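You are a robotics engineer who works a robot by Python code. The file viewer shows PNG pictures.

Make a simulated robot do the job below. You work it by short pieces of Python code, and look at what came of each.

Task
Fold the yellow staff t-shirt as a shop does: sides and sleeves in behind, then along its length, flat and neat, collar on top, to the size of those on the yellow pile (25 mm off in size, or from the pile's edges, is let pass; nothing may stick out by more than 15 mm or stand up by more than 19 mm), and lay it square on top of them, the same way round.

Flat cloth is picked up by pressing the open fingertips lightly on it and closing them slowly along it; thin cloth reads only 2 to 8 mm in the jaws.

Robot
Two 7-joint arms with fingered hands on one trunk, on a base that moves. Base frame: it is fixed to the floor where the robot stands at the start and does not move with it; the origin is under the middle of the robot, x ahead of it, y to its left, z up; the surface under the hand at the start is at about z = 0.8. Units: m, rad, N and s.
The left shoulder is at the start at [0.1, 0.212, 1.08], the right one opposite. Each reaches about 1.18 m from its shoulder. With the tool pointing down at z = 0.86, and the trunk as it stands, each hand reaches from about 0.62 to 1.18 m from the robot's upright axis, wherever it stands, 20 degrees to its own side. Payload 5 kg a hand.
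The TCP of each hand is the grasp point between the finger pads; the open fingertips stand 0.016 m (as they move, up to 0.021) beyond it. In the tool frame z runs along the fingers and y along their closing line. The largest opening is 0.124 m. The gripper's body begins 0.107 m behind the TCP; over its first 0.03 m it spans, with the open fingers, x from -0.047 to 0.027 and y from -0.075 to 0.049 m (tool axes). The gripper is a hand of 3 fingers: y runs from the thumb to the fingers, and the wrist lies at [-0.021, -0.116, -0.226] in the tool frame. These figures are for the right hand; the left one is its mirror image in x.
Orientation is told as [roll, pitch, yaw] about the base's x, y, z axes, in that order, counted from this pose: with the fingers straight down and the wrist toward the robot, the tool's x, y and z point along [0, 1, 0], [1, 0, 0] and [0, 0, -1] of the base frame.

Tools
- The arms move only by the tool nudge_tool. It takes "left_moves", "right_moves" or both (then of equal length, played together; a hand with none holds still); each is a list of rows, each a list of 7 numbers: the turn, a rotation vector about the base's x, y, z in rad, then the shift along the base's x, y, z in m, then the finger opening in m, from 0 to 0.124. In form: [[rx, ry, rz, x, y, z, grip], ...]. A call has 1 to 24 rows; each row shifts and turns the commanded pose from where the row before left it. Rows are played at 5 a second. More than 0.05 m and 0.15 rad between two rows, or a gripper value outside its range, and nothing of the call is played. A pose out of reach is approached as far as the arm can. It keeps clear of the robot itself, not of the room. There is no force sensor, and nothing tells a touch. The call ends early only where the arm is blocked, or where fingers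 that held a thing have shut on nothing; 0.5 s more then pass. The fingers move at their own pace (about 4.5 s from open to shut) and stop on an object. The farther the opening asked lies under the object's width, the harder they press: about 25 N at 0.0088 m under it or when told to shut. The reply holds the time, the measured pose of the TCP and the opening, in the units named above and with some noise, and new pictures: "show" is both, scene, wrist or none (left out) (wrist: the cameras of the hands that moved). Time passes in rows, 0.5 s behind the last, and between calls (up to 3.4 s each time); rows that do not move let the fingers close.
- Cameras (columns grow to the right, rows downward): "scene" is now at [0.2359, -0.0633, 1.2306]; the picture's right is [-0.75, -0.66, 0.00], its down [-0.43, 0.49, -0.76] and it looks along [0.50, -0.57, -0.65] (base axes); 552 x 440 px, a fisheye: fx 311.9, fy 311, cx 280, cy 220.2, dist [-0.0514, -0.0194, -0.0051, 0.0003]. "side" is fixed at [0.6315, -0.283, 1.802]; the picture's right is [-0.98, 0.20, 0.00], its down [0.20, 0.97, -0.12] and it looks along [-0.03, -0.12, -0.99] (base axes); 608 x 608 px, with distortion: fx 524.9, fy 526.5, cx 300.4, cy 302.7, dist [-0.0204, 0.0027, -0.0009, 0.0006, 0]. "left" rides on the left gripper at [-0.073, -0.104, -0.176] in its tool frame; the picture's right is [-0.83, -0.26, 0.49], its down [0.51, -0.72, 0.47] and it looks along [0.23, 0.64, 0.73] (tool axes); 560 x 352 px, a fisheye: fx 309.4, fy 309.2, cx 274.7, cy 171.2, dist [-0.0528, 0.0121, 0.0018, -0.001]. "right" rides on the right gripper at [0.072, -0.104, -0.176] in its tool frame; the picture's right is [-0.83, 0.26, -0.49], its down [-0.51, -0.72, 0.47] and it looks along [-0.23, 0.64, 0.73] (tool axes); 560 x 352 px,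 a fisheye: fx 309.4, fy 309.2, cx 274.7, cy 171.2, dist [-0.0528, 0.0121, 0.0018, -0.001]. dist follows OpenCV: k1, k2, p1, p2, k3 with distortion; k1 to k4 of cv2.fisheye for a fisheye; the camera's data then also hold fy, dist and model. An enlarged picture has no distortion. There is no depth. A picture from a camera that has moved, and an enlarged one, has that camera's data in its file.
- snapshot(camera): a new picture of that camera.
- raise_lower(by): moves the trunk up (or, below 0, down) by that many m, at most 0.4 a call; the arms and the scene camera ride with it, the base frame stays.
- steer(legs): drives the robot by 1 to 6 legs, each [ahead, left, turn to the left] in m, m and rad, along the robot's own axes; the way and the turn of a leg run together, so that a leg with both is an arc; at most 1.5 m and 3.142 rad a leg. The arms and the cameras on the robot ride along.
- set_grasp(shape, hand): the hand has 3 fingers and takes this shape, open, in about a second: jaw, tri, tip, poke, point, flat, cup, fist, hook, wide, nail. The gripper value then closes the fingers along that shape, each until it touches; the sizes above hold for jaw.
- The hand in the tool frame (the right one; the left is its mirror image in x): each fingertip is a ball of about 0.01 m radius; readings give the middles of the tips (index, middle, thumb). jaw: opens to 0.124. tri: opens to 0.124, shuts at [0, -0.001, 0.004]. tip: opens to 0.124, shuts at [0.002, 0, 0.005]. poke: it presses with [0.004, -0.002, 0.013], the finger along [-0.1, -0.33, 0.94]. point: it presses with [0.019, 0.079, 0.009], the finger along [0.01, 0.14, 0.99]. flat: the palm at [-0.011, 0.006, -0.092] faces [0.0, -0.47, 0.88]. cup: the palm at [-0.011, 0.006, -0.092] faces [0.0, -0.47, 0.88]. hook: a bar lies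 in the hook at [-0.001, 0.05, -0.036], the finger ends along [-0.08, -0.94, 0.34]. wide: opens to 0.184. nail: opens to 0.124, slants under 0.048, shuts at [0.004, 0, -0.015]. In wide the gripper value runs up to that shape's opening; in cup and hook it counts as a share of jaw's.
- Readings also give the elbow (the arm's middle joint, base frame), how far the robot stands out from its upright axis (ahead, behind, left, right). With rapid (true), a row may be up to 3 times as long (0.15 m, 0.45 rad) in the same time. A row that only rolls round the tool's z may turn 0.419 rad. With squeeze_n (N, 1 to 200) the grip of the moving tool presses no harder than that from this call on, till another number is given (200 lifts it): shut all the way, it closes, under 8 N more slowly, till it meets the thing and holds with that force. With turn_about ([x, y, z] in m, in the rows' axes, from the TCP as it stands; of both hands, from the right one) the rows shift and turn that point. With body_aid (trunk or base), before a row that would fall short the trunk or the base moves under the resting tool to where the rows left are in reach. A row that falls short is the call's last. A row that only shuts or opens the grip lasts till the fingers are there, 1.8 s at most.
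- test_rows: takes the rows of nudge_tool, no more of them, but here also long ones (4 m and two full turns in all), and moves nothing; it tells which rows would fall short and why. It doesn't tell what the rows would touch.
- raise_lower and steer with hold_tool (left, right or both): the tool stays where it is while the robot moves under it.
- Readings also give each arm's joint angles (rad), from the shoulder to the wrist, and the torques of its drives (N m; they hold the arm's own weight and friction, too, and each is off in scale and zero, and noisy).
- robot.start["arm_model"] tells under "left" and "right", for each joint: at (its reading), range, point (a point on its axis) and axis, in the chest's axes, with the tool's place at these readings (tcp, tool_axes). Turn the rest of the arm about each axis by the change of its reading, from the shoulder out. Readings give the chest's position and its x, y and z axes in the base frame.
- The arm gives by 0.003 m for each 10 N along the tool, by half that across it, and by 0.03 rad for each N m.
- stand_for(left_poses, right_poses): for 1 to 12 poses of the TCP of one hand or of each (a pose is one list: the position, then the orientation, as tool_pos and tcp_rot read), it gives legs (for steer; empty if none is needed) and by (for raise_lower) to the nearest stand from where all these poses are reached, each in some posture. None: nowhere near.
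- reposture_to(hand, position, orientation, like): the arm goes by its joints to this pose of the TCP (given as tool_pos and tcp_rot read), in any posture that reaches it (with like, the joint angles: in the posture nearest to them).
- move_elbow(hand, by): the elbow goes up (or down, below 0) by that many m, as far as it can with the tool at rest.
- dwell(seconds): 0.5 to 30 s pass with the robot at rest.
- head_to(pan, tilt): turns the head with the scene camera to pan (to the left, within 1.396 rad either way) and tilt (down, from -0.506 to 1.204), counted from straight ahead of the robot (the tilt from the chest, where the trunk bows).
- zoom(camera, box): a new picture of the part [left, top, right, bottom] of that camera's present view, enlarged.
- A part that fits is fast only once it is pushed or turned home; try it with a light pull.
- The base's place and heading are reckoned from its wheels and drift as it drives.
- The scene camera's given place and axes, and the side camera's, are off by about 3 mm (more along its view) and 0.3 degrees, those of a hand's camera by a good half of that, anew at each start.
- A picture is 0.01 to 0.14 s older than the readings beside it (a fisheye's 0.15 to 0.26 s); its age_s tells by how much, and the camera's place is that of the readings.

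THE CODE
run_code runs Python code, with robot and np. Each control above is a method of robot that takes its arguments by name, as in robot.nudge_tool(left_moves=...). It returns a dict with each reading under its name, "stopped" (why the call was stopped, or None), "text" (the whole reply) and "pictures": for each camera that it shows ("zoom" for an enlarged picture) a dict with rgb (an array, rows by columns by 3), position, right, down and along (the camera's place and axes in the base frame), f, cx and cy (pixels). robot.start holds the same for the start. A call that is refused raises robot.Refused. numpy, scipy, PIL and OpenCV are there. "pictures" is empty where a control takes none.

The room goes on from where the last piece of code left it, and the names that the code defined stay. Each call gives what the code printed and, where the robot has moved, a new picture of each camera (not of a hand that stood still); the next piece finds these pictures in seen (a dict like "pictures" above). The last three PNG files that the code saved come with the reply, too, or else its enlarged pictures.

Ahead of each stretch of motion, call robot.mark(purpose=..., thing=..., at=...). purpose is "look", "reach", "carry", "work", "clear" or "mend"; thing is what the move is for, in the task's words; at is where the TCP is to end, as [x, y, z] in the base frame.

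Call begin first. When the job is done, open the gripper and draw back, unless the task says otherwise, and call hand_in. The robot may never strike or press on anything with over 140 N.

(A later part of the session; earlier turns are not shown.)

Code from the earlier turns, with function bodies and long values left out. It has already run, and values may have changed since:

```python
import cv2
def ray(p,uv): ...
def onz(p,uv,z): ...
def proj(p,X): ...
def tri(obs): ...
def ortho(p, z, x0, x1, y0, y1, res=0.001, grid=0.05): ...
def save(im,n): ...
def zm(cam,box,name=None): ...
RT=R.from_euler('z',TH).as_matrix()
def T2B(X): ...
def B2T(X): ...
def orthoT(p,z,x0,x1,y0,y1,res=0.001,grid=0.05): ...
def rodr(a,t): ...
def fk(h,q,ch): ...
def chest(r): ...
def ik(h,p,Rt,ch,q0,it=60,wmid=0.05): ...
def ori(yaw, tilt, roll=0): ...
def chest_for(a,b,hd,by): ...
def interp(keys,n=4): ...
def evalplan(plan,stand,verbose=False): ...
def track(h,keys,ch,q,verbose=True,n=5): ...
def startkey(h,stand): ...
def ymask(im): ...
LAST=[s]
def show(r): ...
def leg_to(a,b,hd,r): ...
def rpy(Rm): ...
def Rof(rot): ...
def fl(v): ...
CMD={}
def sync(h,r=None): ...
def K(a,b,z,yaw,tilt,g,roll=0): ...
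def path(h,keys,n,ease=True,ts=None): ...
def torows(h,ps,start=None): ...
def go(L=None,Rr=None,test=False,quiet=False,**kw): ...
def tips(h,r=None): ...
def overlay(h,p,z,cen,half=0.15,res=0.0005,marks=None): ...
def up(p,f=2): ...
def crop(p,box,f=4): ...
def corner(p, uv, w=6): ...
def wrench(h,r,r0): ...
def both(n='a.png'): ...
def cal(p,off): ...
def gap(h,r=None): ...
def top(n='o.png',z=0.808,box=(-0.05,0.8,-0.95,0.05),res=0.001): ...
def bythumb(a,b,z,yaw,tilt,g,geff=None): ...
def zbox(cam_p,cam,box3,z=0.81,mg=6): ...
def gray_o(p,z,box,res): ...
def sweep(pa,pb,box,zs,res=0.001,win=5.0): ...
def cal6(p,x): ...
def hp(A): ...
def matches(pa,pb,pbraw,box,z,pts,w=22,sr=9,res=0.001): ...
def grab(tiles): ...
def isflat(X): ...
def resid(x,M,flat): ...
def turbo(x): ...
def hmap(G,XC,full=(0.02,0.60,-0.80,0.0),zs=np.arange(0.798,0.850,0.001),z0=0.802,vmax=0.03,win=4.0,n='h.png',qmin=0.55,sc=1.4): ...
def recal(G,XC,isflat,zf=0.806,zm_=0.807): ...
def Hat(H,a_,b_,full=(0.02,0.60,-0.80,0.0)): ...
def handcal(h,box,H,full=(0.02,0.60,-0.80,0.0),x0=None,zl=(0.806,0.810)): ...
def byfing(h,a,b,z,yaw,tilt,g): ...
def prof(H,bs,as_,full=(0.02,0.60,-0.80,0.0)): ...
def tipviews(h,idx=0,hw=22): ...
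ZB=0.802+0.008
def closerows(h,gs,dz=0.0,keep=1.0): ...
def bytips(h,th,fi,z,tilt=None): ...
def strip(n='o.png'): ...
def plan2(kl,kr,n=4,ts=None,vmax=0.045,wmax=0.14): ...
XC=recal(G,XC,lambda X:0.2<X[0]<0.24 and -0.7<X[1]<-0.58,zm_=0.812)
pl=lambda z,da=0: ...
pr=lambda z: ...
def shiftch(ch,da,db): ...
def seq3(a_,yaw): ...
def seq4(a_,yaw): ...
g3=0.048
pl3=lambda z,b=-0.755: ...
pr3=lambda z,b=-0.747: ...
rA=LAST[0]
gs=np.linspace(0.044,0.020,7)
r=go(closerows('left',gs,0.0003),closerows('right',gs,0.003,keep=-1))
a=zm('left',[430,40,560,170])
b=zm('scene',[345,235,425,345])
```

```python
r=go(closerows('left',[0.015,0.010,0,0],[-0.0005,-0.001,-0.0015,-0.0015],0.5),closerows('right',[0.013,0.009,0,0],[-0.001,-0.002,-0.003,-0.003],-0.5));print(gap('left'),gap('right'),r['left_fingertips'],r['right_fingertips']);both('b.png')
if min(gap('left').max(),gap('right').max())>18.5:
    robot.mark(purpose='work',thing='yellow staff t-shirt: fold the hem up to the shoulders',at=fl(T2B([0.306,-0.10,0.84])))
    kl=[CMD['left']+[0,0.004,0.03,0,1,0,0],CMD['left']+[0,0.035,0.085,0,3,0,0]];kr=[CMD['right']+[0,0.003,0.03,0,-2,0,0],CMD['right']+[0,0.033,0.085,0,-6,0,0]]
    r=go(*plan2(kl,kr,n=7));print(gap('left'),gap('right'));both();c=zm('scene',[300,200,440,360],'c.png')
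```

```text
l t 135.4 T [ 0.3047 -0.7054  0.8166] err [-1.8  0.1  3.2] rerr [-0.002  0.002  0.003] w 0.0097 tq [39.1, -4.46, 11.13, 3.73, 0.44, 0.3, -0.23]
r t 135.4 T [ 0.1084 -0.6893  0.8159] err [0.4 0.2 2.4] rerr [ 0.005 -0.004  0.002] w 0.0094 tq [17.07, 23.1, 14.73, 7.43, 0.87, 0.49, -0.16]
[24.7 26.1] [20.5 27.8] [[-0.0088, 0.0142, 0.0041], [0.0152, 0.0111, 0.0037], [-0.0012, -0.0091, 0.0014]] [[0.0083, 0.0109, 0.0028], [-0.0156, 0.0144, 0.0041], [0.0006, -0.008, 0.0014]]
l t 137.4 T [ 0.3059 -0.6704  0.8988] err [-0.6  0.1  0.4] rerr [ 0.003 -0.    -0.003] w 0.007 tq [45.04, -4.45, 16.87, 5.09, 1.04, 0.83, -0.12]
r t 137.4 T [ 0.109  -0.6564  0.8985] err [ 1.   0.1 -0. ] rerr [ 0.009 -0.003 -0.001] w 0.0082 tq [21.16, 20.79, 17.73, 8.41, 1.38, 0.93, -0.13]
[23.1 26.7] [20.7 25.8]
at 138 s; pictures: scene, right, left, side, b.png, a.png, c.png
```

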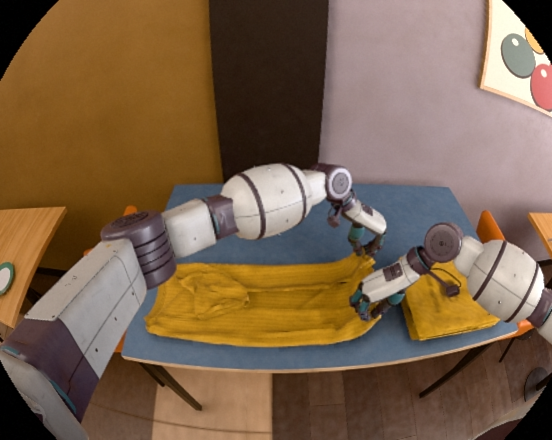

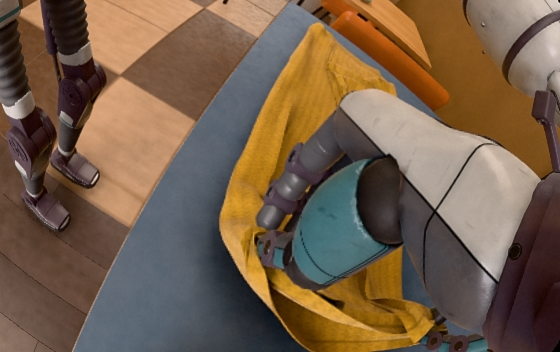

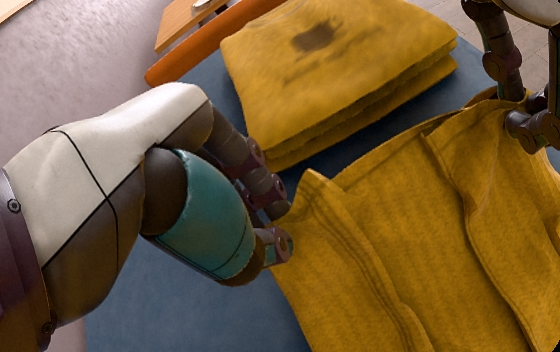

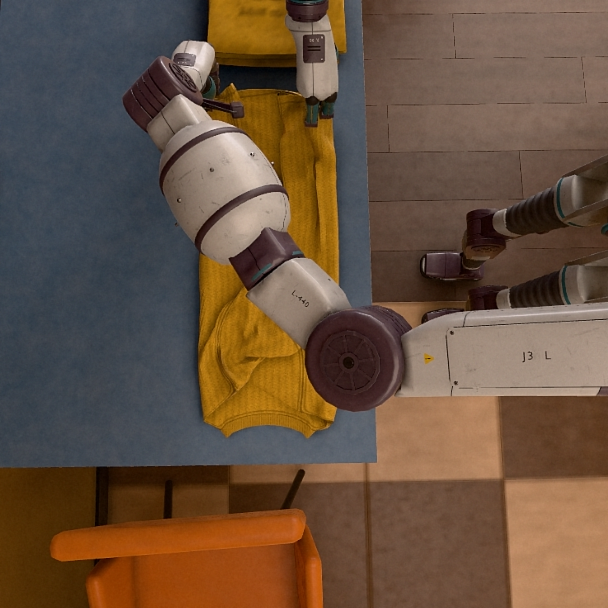

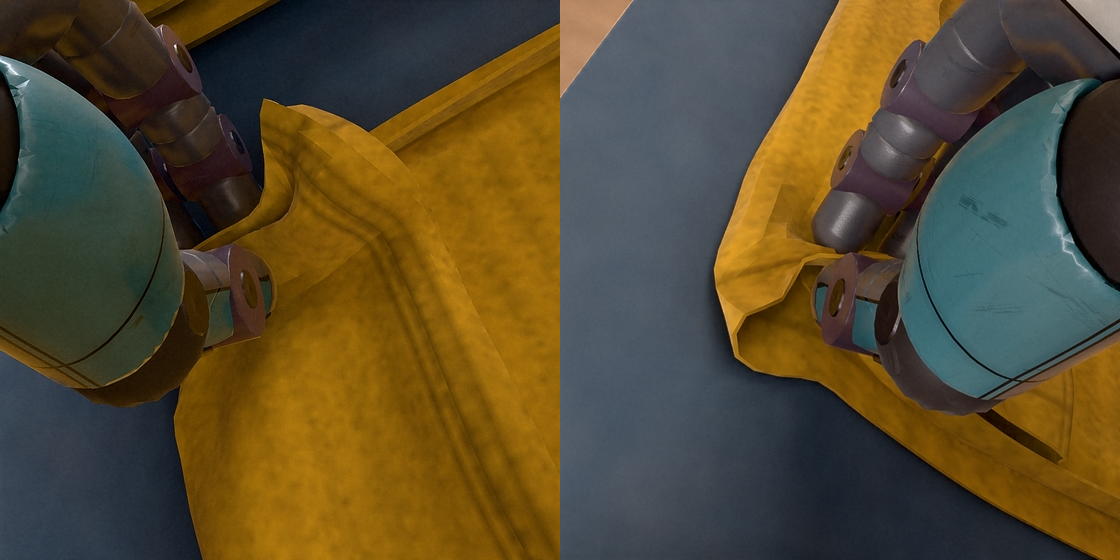

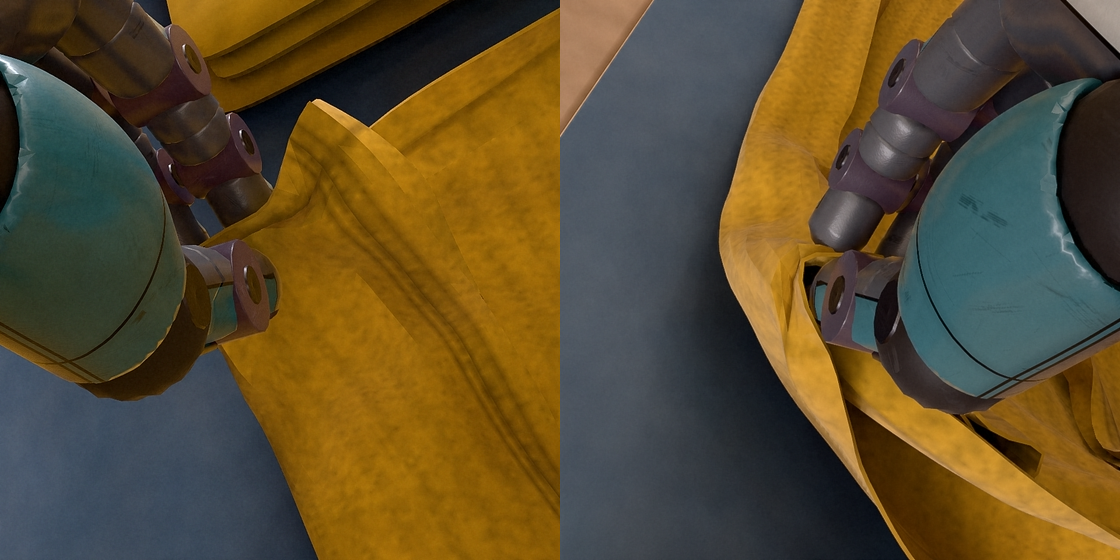

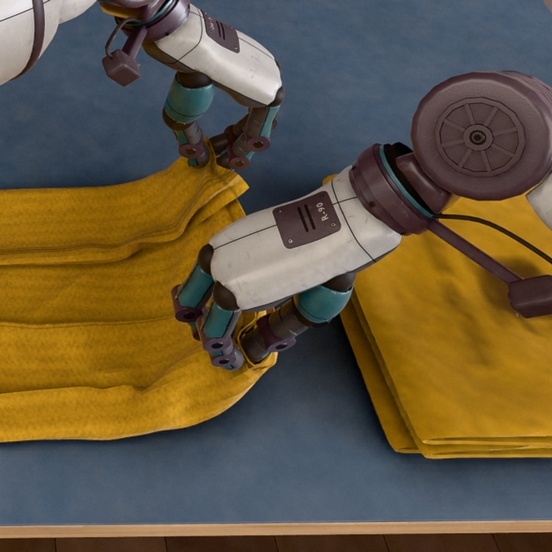

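```python
kl=[K(0.308,-0.555,1.025,-90,8,0),K(0.309,-0.42,1.11,-90,14,0)];kr=[K(0.108,-0.548,1.02,90,-6,0),K(0.108,-0.418,1.10,90,-14,0)]
L,Rr=plan2(kl,kr,vmax=0.032)
t_=go(L,Rr,test=True)
if 'every row' in t_['text']:
    r=go(L,Rr);print(gap('left'),gap('right'));both();c=zm('scene',[130,150,400,400],'c.png')
```

```text
left 13 max step [0.031 0.02 ]
right 13 max step [0.03  0.028]
every row is in reach
left fingertips at the last pose, as now bent (base frame): [[0.736, -0.566, 1.108], [0.761, -0.569, 1.109], [0.748, -0.546, 1.106]]
right fingertips at the last pose, as now bent (base frame): [[0.546, -0.503, 1.093], [0.57, -0.507, 1.094], [0.552, -0.522, 1.1]]
l t 144.9 T [ 0.3077 -0.4195  1.1097] err [-1.3  0.5 -0.3] rerr [ 0.003  0.004 -0.   ] w 0.0062 tq [42.27, 3.99, 18.79, 3.66, 1.39, 1.1, -0.06]
r t 144.9 T [ 0.1088 -0.4178  1.0993] err [ 0.8  0.2 -0.7] rerr [0.009 0.002 0.003] w 0.0066 tq [31.65, 2.57, 17.16, 5.32, 0.52, 1.18, -0.12]
[24.5 26.3] [19.8 22.8]
at 145 s; pictures: scene, right, left, side, a.png, c.png
```

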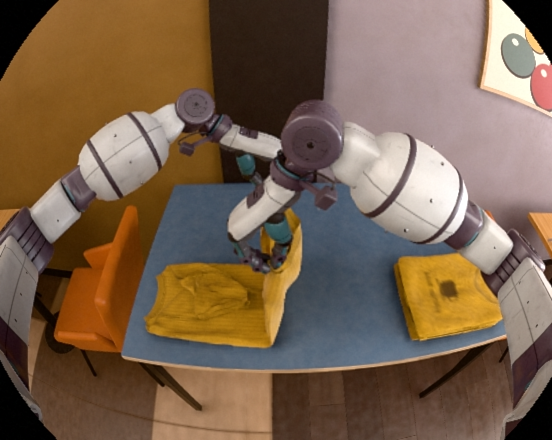

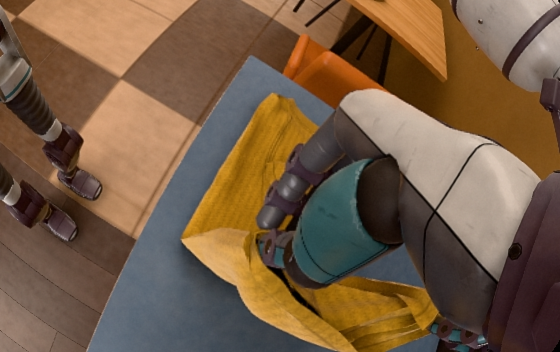

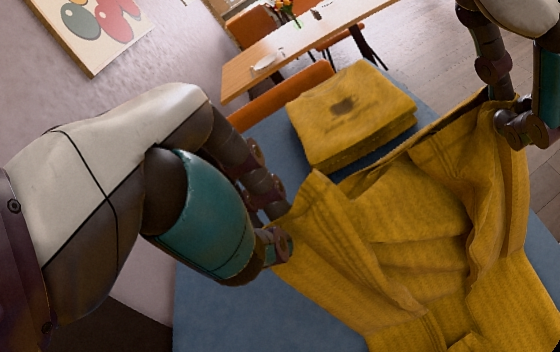

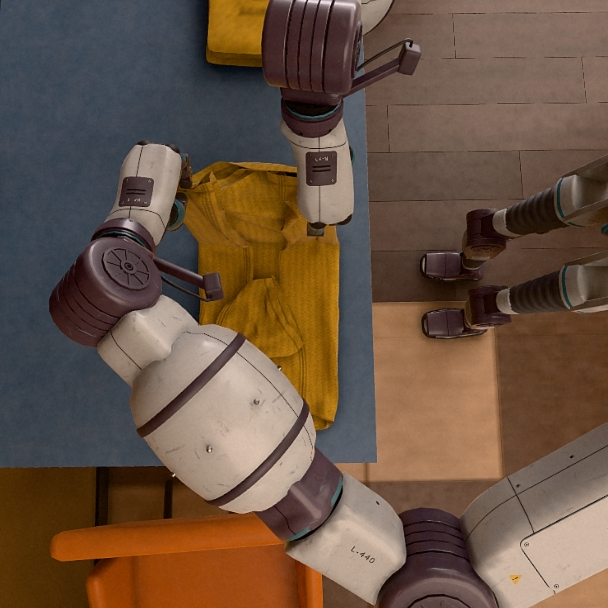

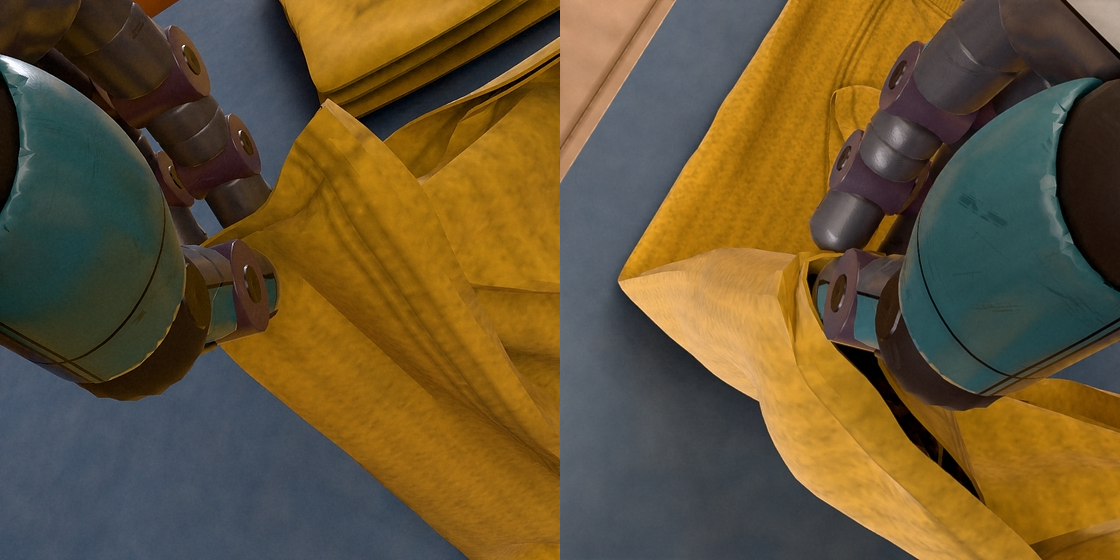

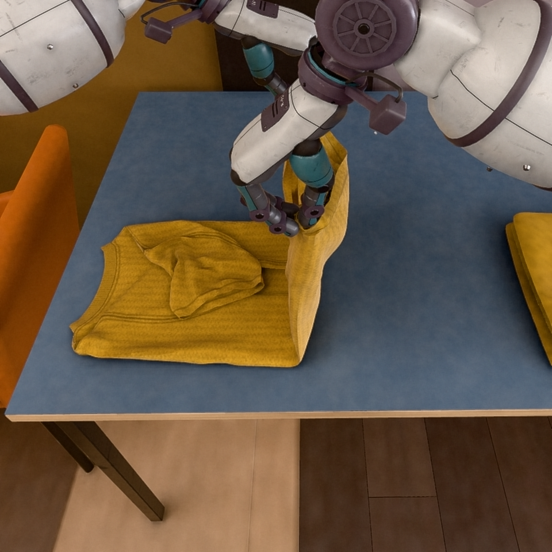

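```python
kl=[K(0.310,-0.275,1.06,-90,22,0),K(0.311,-0.165,0.955,-90,28,0),K(0.311,-0.115,0.885,-90,30,0)]
kr=[K(0.107,-0.275,1.055,90,-22,0),K(0.107,-0.165,0.95,90,-28,0),K(0.107,-0.115,0.885,90,-30,0)]
L,Rr=plan2(kl,kr,vmax=0.032)
t_=go(L,Rr,test=True)
if 'every row' in t_['text']:
    r=go(L,Rr);print(gap('left'),gap('right'));strip();c=zm('scene',[120,220,300,380],'c.png');d=zm('left',[250,0,560,352],'a.png')
```

```text
left 15 max step [0.032 0.028]
right 15 max step [0.031 0.029]
every row is in reach
left fingertips at the last pose, as now bent (base frame): [[0.796, -0.268, 0.887], [0.821, -0.27, 0.887], [0.808, -0.248, 0.878]]
right fingertips at the last pose, as now bent (base frame): [[0.603, -0.208, 0.875], [0.626, -0.214, 0.877], [0.608, -0.225, 0.886]]
l t 152.2 T [ 0.3101 -0.1144  0.8849] err [-0.9  0.6 -0.1] rerr [0.004 0.003 0.001] w 0.0062 tq [36.12, 18.21, 13.86, 4.84, 1.87, -0.35, 0.05]
r t 152.2 T [ 0.1077 -0.1149  0.8843] err [ 0.7  0.1 -0.7] rerr [ 0.002 -0.004 -0.   ] w 0.0059 tq [33.64, -8.68, 17.6, 7.95, 0.39, 0.66, -0.13]
[24.5 26.3] [21.2 22.1]
at 153 s; pictures: scene, right, left, side, o.png, c.png, a.png
```

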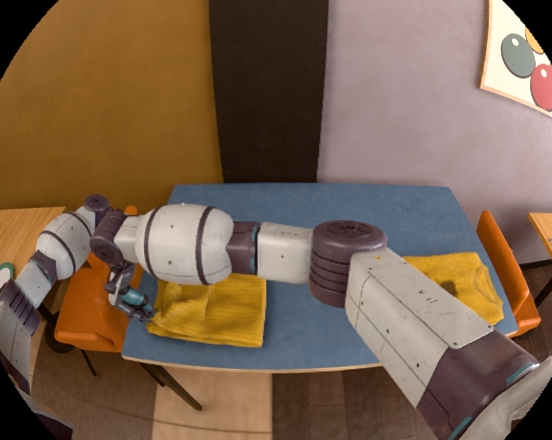

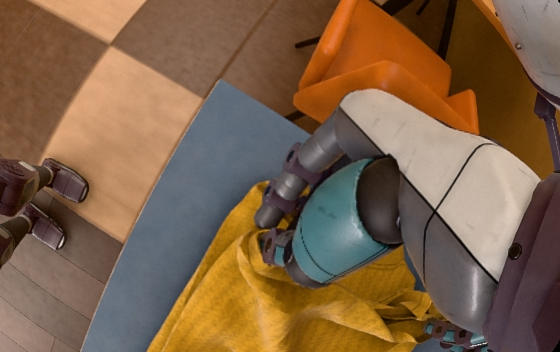

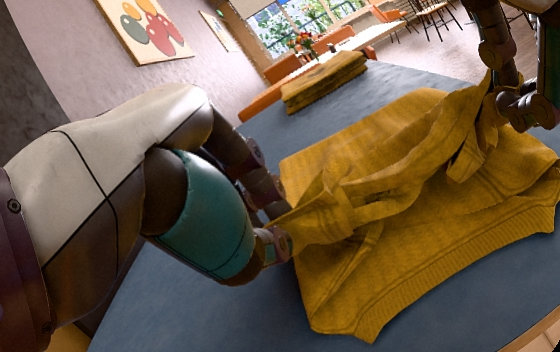

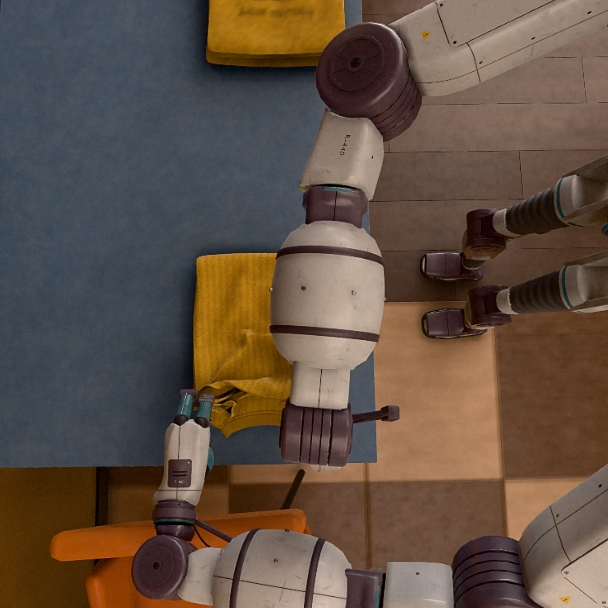

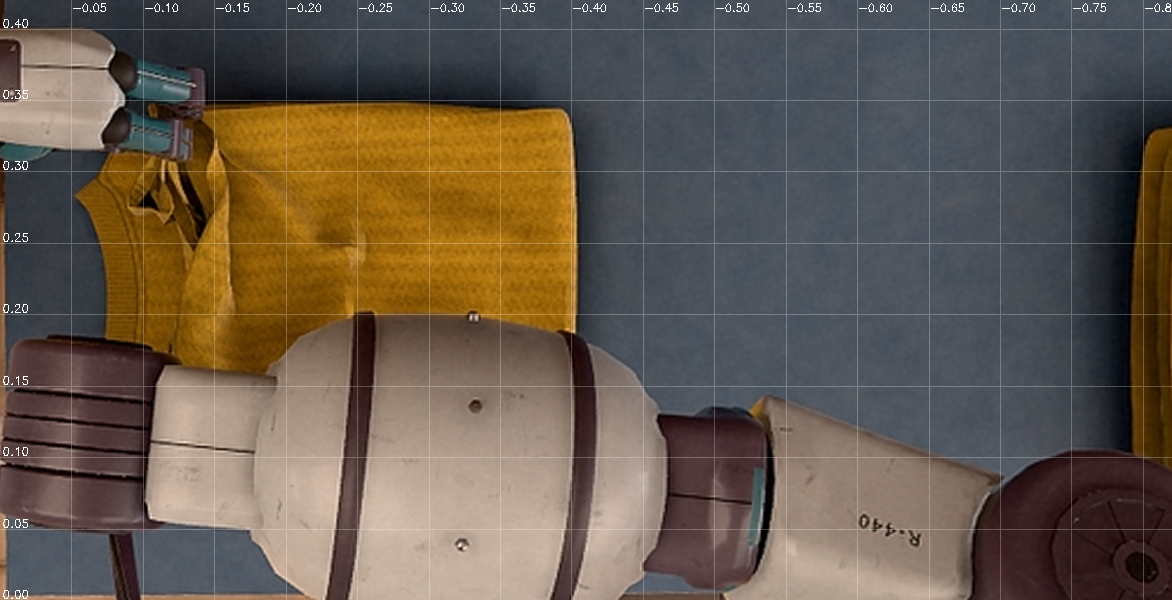

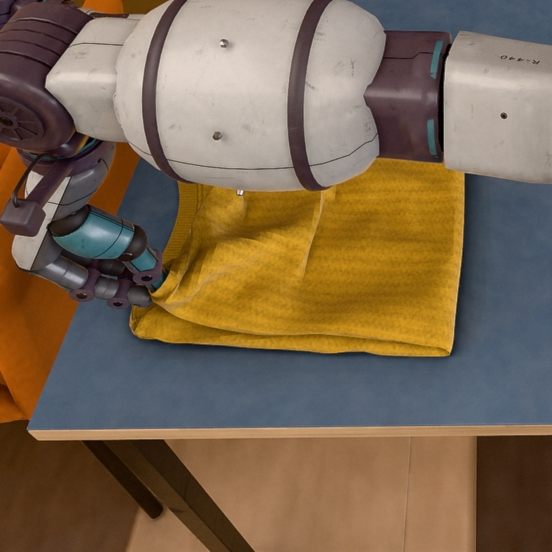

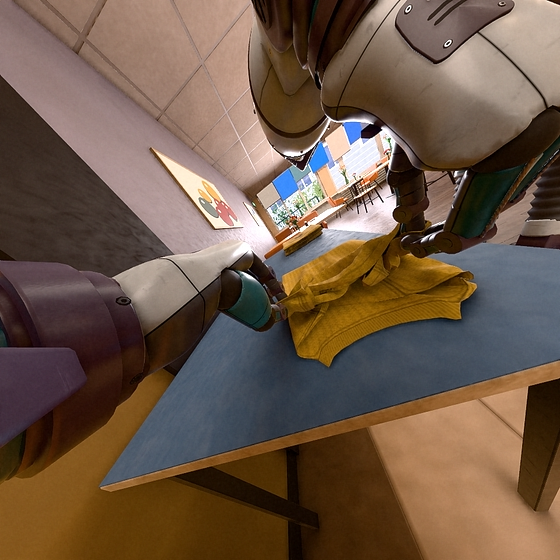

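```python
L,Rr=plan2([K(0.311,-0.109,0.848,-90,32,0)],[K(0.094,-0.109,0.850,90,-32,0)],n=5)
L=list(L);Rr=list(Rr);n=10;t=np.arange(1,n+1)/n
def byf2(a,b,z,yaw,tilt,g):
    off=RT.T@ori(yaw,tilt)@np.array([0,g/2+0.010,0.005]);return K(a-off[0],b-off[1],z-off[2],yaw,tilt,g)
L2=[bythumb(0.311,-0.101+0.05*u**1.2,0.840,-90,32-8*u,0.010+0.048*u) for u in t]
R2=[byf2(0.094,-0.101+0.05*u**1.2,0.842,90,-32+8*u,0.010+0.048*u) for u in t]
t_=go(L+L2,Rr+R2,test=True)
if 'every row' in t_['text']:
    r=go(L,Rr,quiet=True)
    robot.mark(purpose='clear',thing='yellow staff t-shirt: let go of the hem',at=fl(T2B(L2[-1][:3])))
    r=go(L2,R2);strip();c=zm('scene',[120,220,300,380],'c.png');d=zm('left',[260,60,560,352],'a.png')
```

```text
left 15 max step [0.013 0.014]
right 15 max step [0.013 0.014]
every row is in reach
left fingertips at the last pose, as now bent (base frame): [[0.802, -0.239, 0.859], [0.827, -0.24, 0.859], [0.814, -0.218, 0.853]]
right fingertips at the last pose, as now bent (base frame): [[0.595, -0.174, 0.853], [0.619, -0.181, 0.856], [0.602, -0.191, 0.863]]
l t 160.7 T [ 0.31   -0.0848  0.8578] err [-1.   0.2 -0.6] rerr [-0.     0.005  0.002] w 0.0542 tq [36.46, 18.86, 13.96, 4.9, 1.84, -0.44, -0.02]
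r t 160.7 T [ 0.0942 -0.0853  0.8621] err [ 0.2 -0.7 -0.3] rerr [ 0.002 -0.003  0.   ] w 0.0526 tq [32.58, -10.68, 17.28, 9.15, 0.48, 0.86, -0.12]
at 161 s; pictures: scene, right, left, side, o.png, c.png, a.png
```

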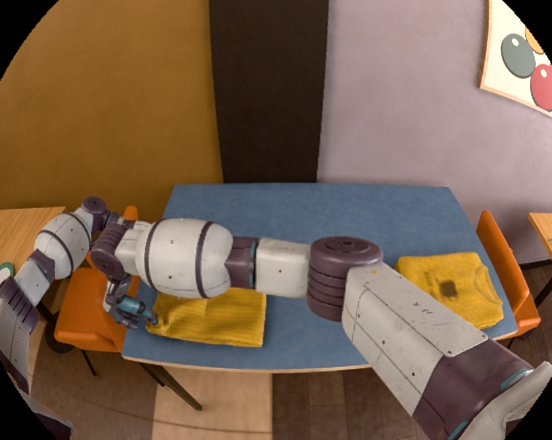

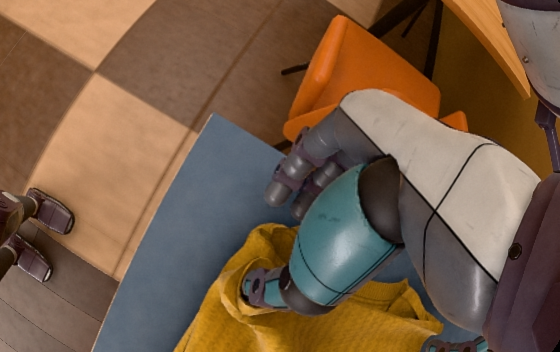

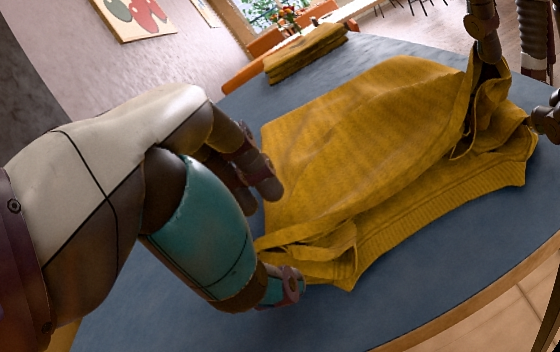

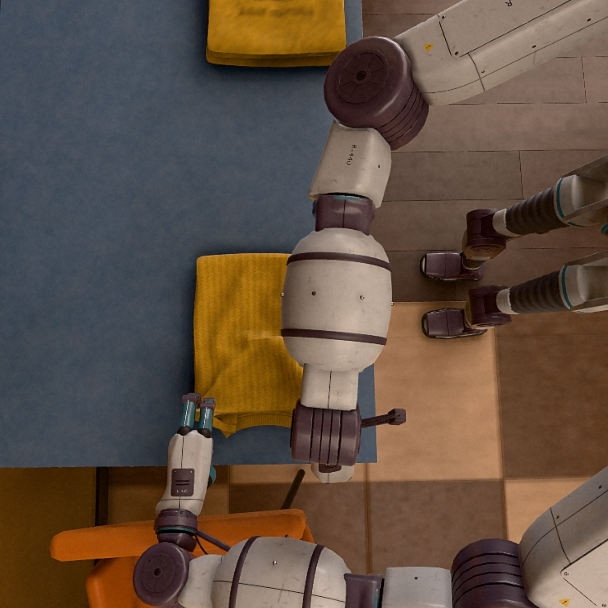

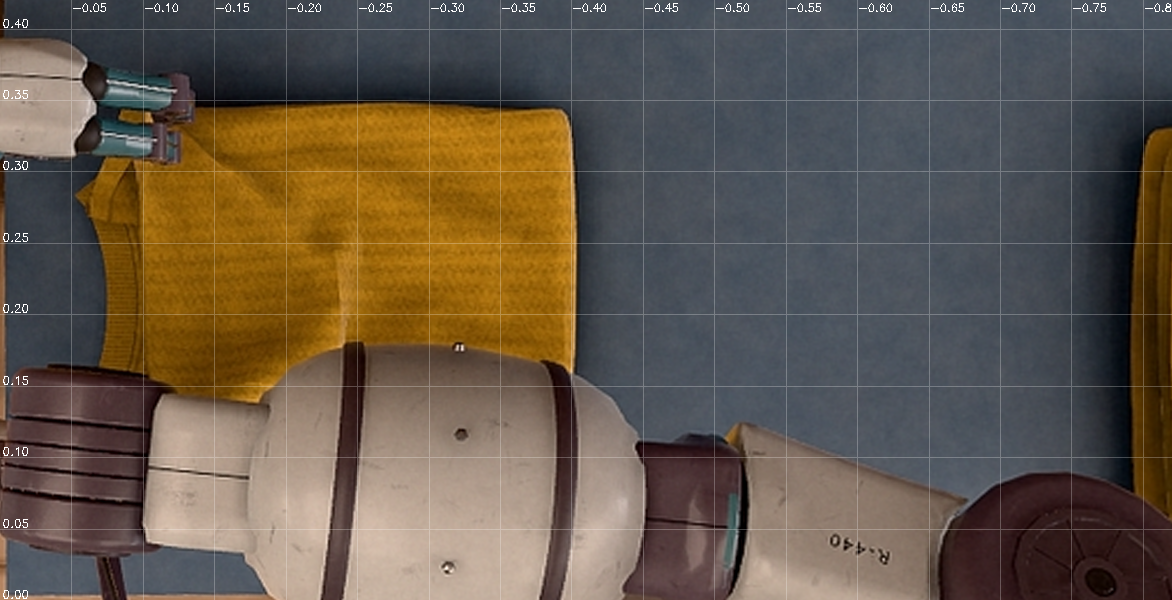

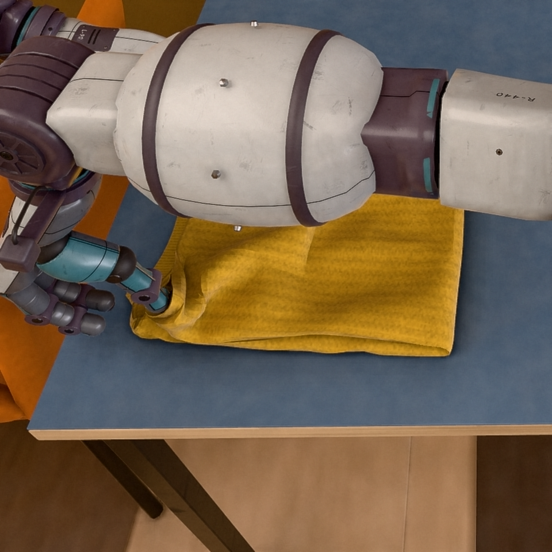

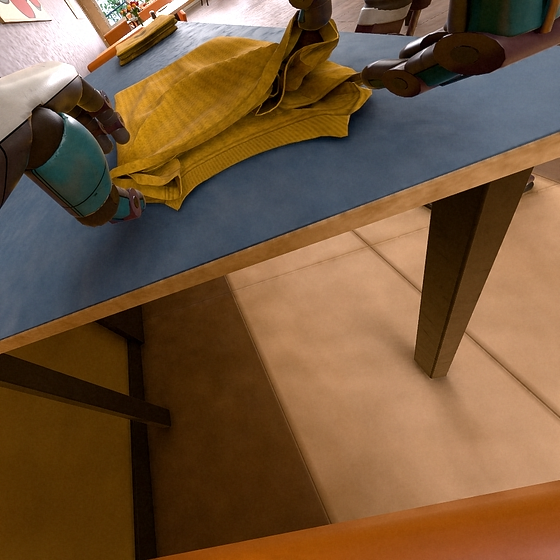

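```python
print(tips('right'))
kl=[CMD['left']+[0,0.015,0.004,0,-2,0,0],CMD['left']+[0,0.025,0.03,0,-6,0,0]];kr=[CMD['right']+[-0.003,0.025,-0.008,0,2,0,0],CMD['right']+[-0.006,0.055,-0.008,0,6,0,0]]
L,Rr=plan2(kl,kr,n=7)
t_=go(L,Rr,test=True)
if 'every row' in t_['text']:
    r=go(L,Rr);print(tips('right'));c=zm('scene',[100,240,240,380],'c.png');d=zm('left',[260,20,560,320],'a.png')
```

```text
[[ 0.085  -0.0529  0.8423]
 [ 0.1103 -0.052   0.8422]
 [ 0.0946 -0.1223  0.875 ]]
left 7 max step [0.009 0.022]
right 7 max step [0.012 0.025]
every row is in reach
left fingertips at the last pose, as now bent (base frame): [[0.803, -0.237, 0.895], [0.827, -0.241, 0.896], [0.826, -0.165, 0.873]]
right fingertips at the last pose, as now bent (base frame): [[0.605, -0.094, 0.838], [0.63, -0.098, 0.837], [0.6, -0.168, 0.862]]
l t 162.7 T [ 0.3099 -0.0593  0.8876] err [-1.1  0.6 -0.8] rerr [ 0.002 -0.    -0.004] w 0.0562 tq [36.44, 18.44, 15.56, 4.24, 1.93, -0.34, 0.0]
r t 162.7 T [ 0.0881 -0.0301  0.8544] err [ 0.1 -0.5 -0. ] rerr [0.003 0.002 0.002] w 0.0562 tq [32.31, -12.58, 17.18, 9.72, 0.44, 1.05, -0.09]
[[ 0.0785  0.0056  0.8378]
 [ 0.1046  0.0059  0.8376]
 [ 0.0882 -0.069   0.8627]]
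at 163 s; pictures: scene, right, left, side, c.png, a.png
```

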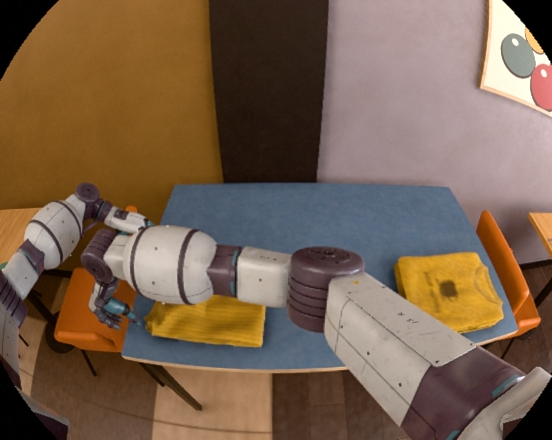

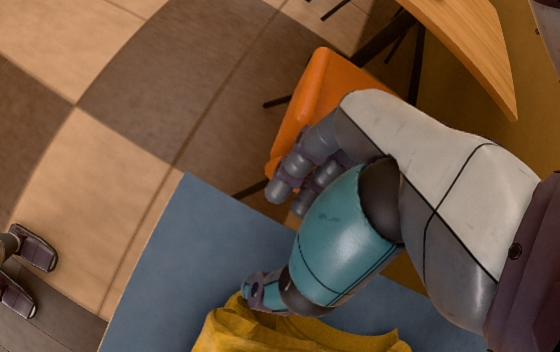

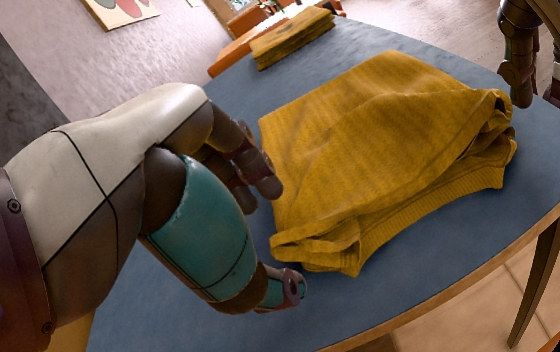

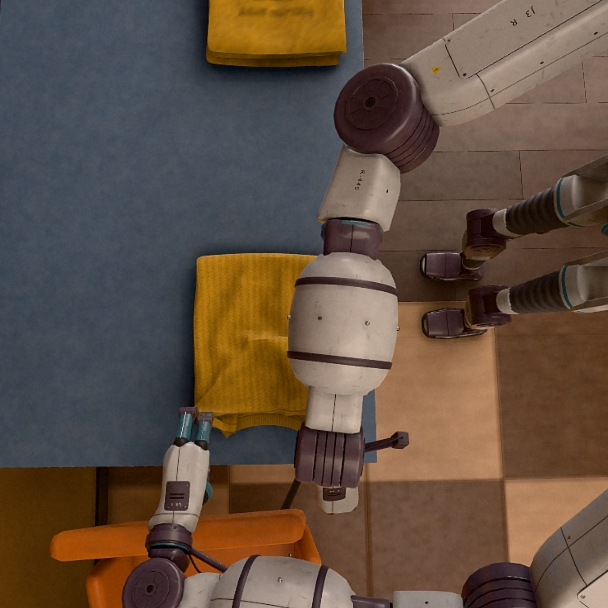

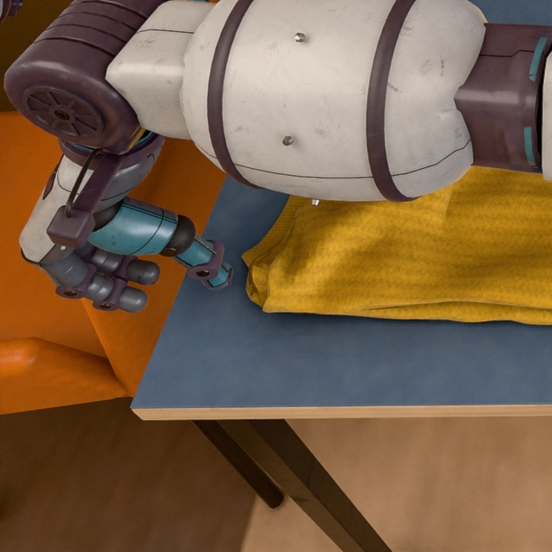

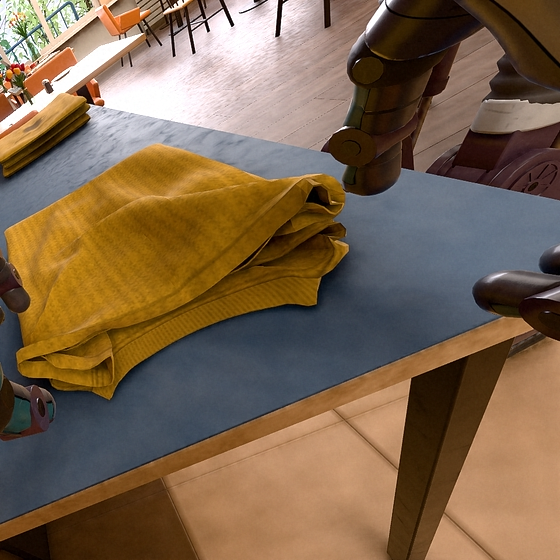

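```python
d=zm('left',[420,65,530,195],'a.png');e_=zm('left',[260,190,390,300],'b.png');c=zm('right',[180,260,430,352],'c.png')
```

```text
at 163 s; pictures: a.png, b.png, c.png
```

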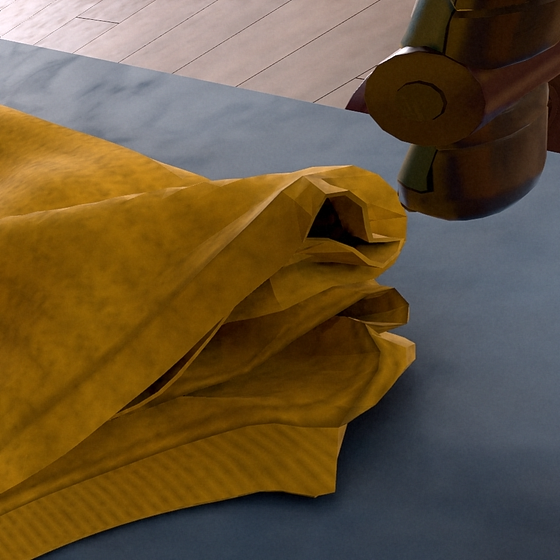

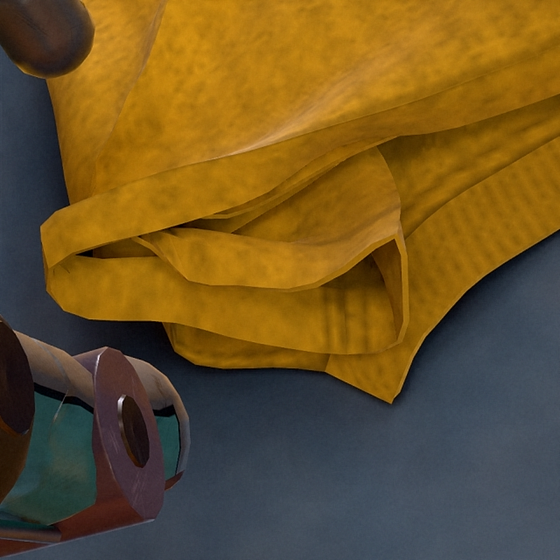

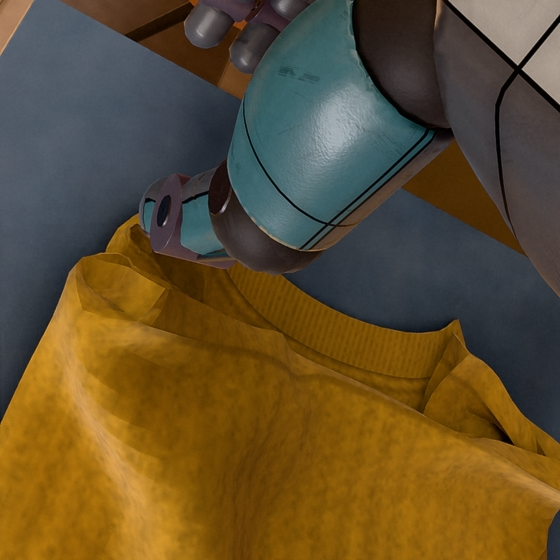

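```python
pl=lambda z:bytips('left',(0.322,-0.088),(0.316,-0.185),ZB+z);pr=lambda z:bytips('right',(0.100,-0.190),(0.101,-0.093),ZB+z)
kl=[K(0.315,-0.085,0.895,-91,12,0.065),pl(0.075),pl(0.055)];kr=[CMD['right']+[0.004,-0.005,0.045,0,5,0,0.008],pr(0.085),pr(0.065)]
L,Rr=plan2(kl,kr,n=10,ts=[0,0.3,0.8,1])
L=list(L)+[pl(z) for z in(0.043,0.032,0.022,0.014,0.009,0.006,0.006)];Rr=list(Rr)+[pr(z) for z in(0.05,0.036,0.025,0.016,0.010,0.007,0.007)]
t_=go(L,Rr,test=True)
if 'every row' in t_['text']:
    robot.mark(purpose='work',thing='yellow staff t-shirt: press the hem corners flat',at=fl(T2B(L[-1][:3])))
    r=go(L,Rr);print(tips('left'),tips('right'));both();d=zm('left',[260,20,560,320],'b.png')
```

```text
left 17 max step [0.017 0.063]
right 17 max step [0.036 0.081]
every row is in reach
left fingertips at the last pose, as now bent (base frame): [[0.792, -0.314, 0.816], [0.816, -0.32, 0.817], [0.821, -0.241, 0.816]]
right fingertips at the last pose, as now bent (base frame): [[0.599, -0.197, 0.819], [0.624, -0.202, 0.819], [0.592, -0.276, 0.818]]
l t 166.5 T [ 0.3164 -0.1386  0.8218] err [-1.1 -0.1  1.2] rerr [-0.004  0.004  0.004] w 0.076 tq [34.38, 13.73, 14.05, 4.17, 1.0, 0.02, -0.11]
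r t 166.5 T [ 0.1014 -0.1364  0.8233] err [-0.1 -0.9 -0.2] rerr [-0.001 -0.004  0.   ] w 0.0776 tq [31.4, -5.92, 16.86, 10.93, 0.47, 1.38, -0.06]
[[ 0.3054 -0.1861  0.818 ]
 [ 0.3295 -0.1874  0.8177]
 [ 0.3197 -0.0903  0.8177]] [[ 0.0943 -0.0877  0.8194]
 [ 0.1181 -0.0884  0.8202]
 [ 0.1016 -0.1855  0.8181]]
at 167 s; pictures: scene, right, left, side, a.png, b.png
```

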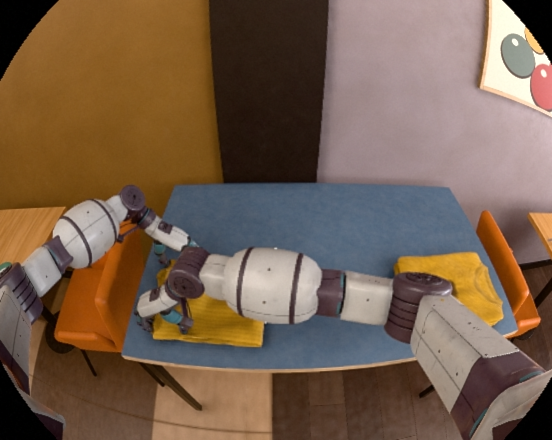

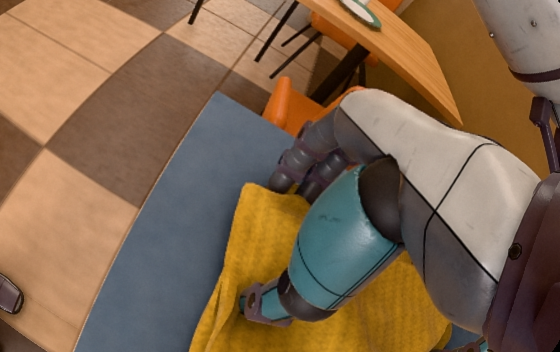

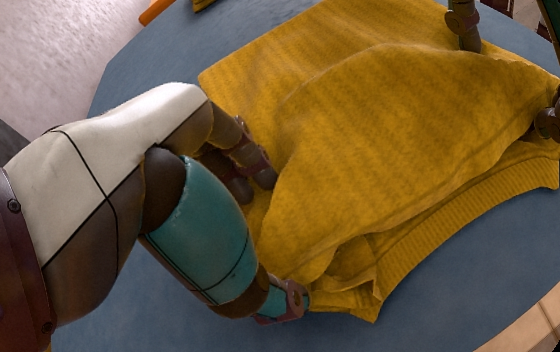

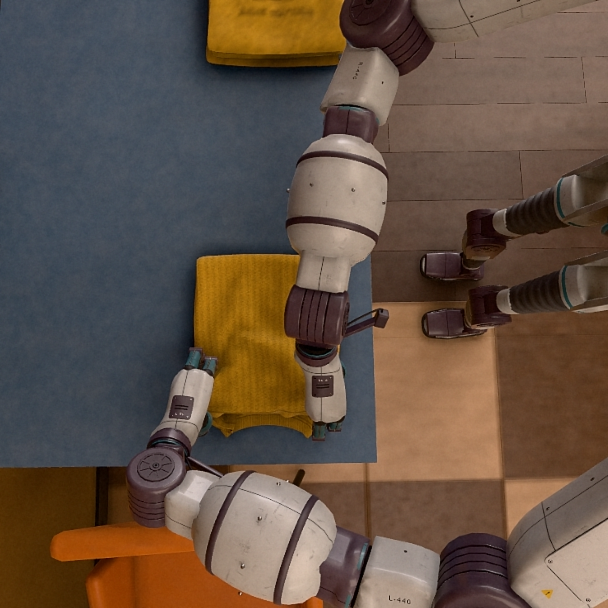

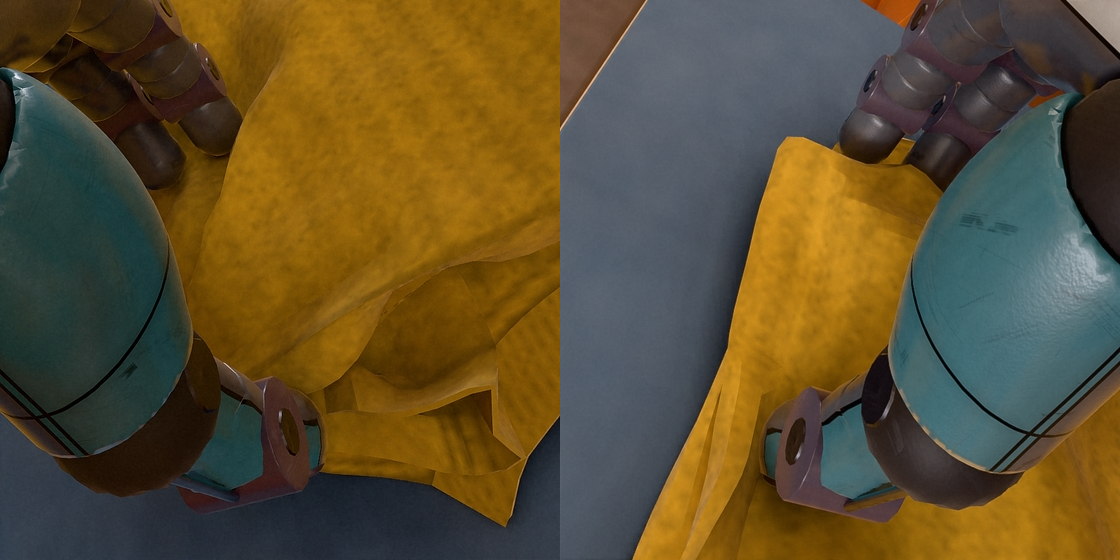

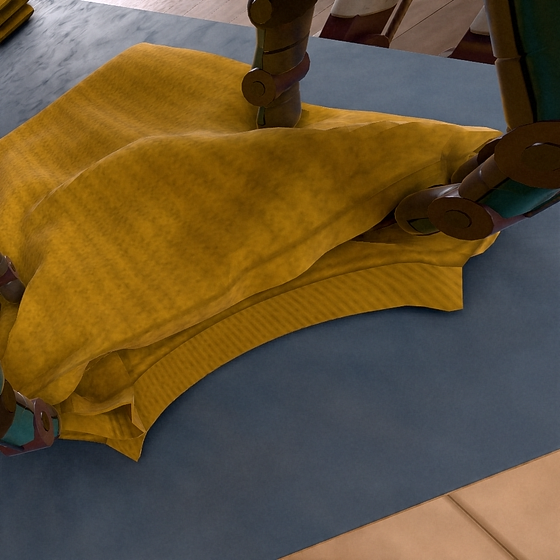

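```python
robot.mark(purpose='reach',thing='yellow staff t-shirt: near corner of the length fold',at=fl(T2B([0.10,-0.42,0.90])))
kl=[CMD['left']+[0,0.002,0.045,0,0,0,0],K(0.31,-0.09,0.90,-91,5,0.075),K(0.30,-0.04,0.915,-90,10,0.075)]
kr=[CMD['right']+[0,0.002,0.06,0,0,0,0],K(0.10,-0.25,0.925,90,3,0.07),K(0.10,-0.46,0.92,90,8,0.065)]
L,Rr=plan2(kl,kr,n=10,ts=[0,0.2,0.52,1])
t_=go(L,Rr,test=True)
if 'every row' in t_['text']:
    r=go(L,Rr);top(z=0.82,box=(0.0,0.42,-0.5,0.0),res=0.0005)
    T3=[(0.03,0.38,-0.26,-0.01),(0.03,0.38,-0.44,-0.19)];F3=(0.03,0.38,-0.44,-0.01)
    G=grab(T3);XC=recal(G,XC,lambda X:False,zm_=0.825);H=hmap(G,XC,full=F3,vmax=0.06,zs=np.arange(0.798,0.875,0.001),win=3.0,sc=2)
    d=zm('left',[260,20,560,320],'b.png')
```

```text
left 13 max step [0.019 0.029]
right 13 max step [0.045 0.019]
every row is in reach
left fingertips at the last pose, as now bent (base frame): [[0.795, -0.226, 0.918], [0.819, -0.23, 0.918], [0.821, -0.133, 0.903]]
right fingertips at the last pose, as now bent (base frame): [[0.538, -0.506, 0.921], [0.562, -0.511, 0.921], [0.528, -0.602, 0.908]]
l t 169.6 T [ 0.2995 -0.0399  0.9151] err [-0.5  0.1  0.1] rerr [0.002 0.002 0.002] w 0.0753 tq [35.28, 18.34, 16.27, 3.82, 1.57, -0.03, 0.0]
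r t 169.6 T [ 0.1005 -0.4601  0.9194] err [ 0.5 -0.1 -0.6] rerr [ 0.007 -0.    -0.001] w 0.0667 tq [26.57, 10.36, 17.61, 9.39, 1.01, 1.27, -0.04]
recal 67 0 [ 0.002  -0.0031  0.0071 -0.0063 -0.0052  0.0023] 0.09697713175835228
at 170 s; pictures: scene, right, left, side, o.png, h.png, b.png
```

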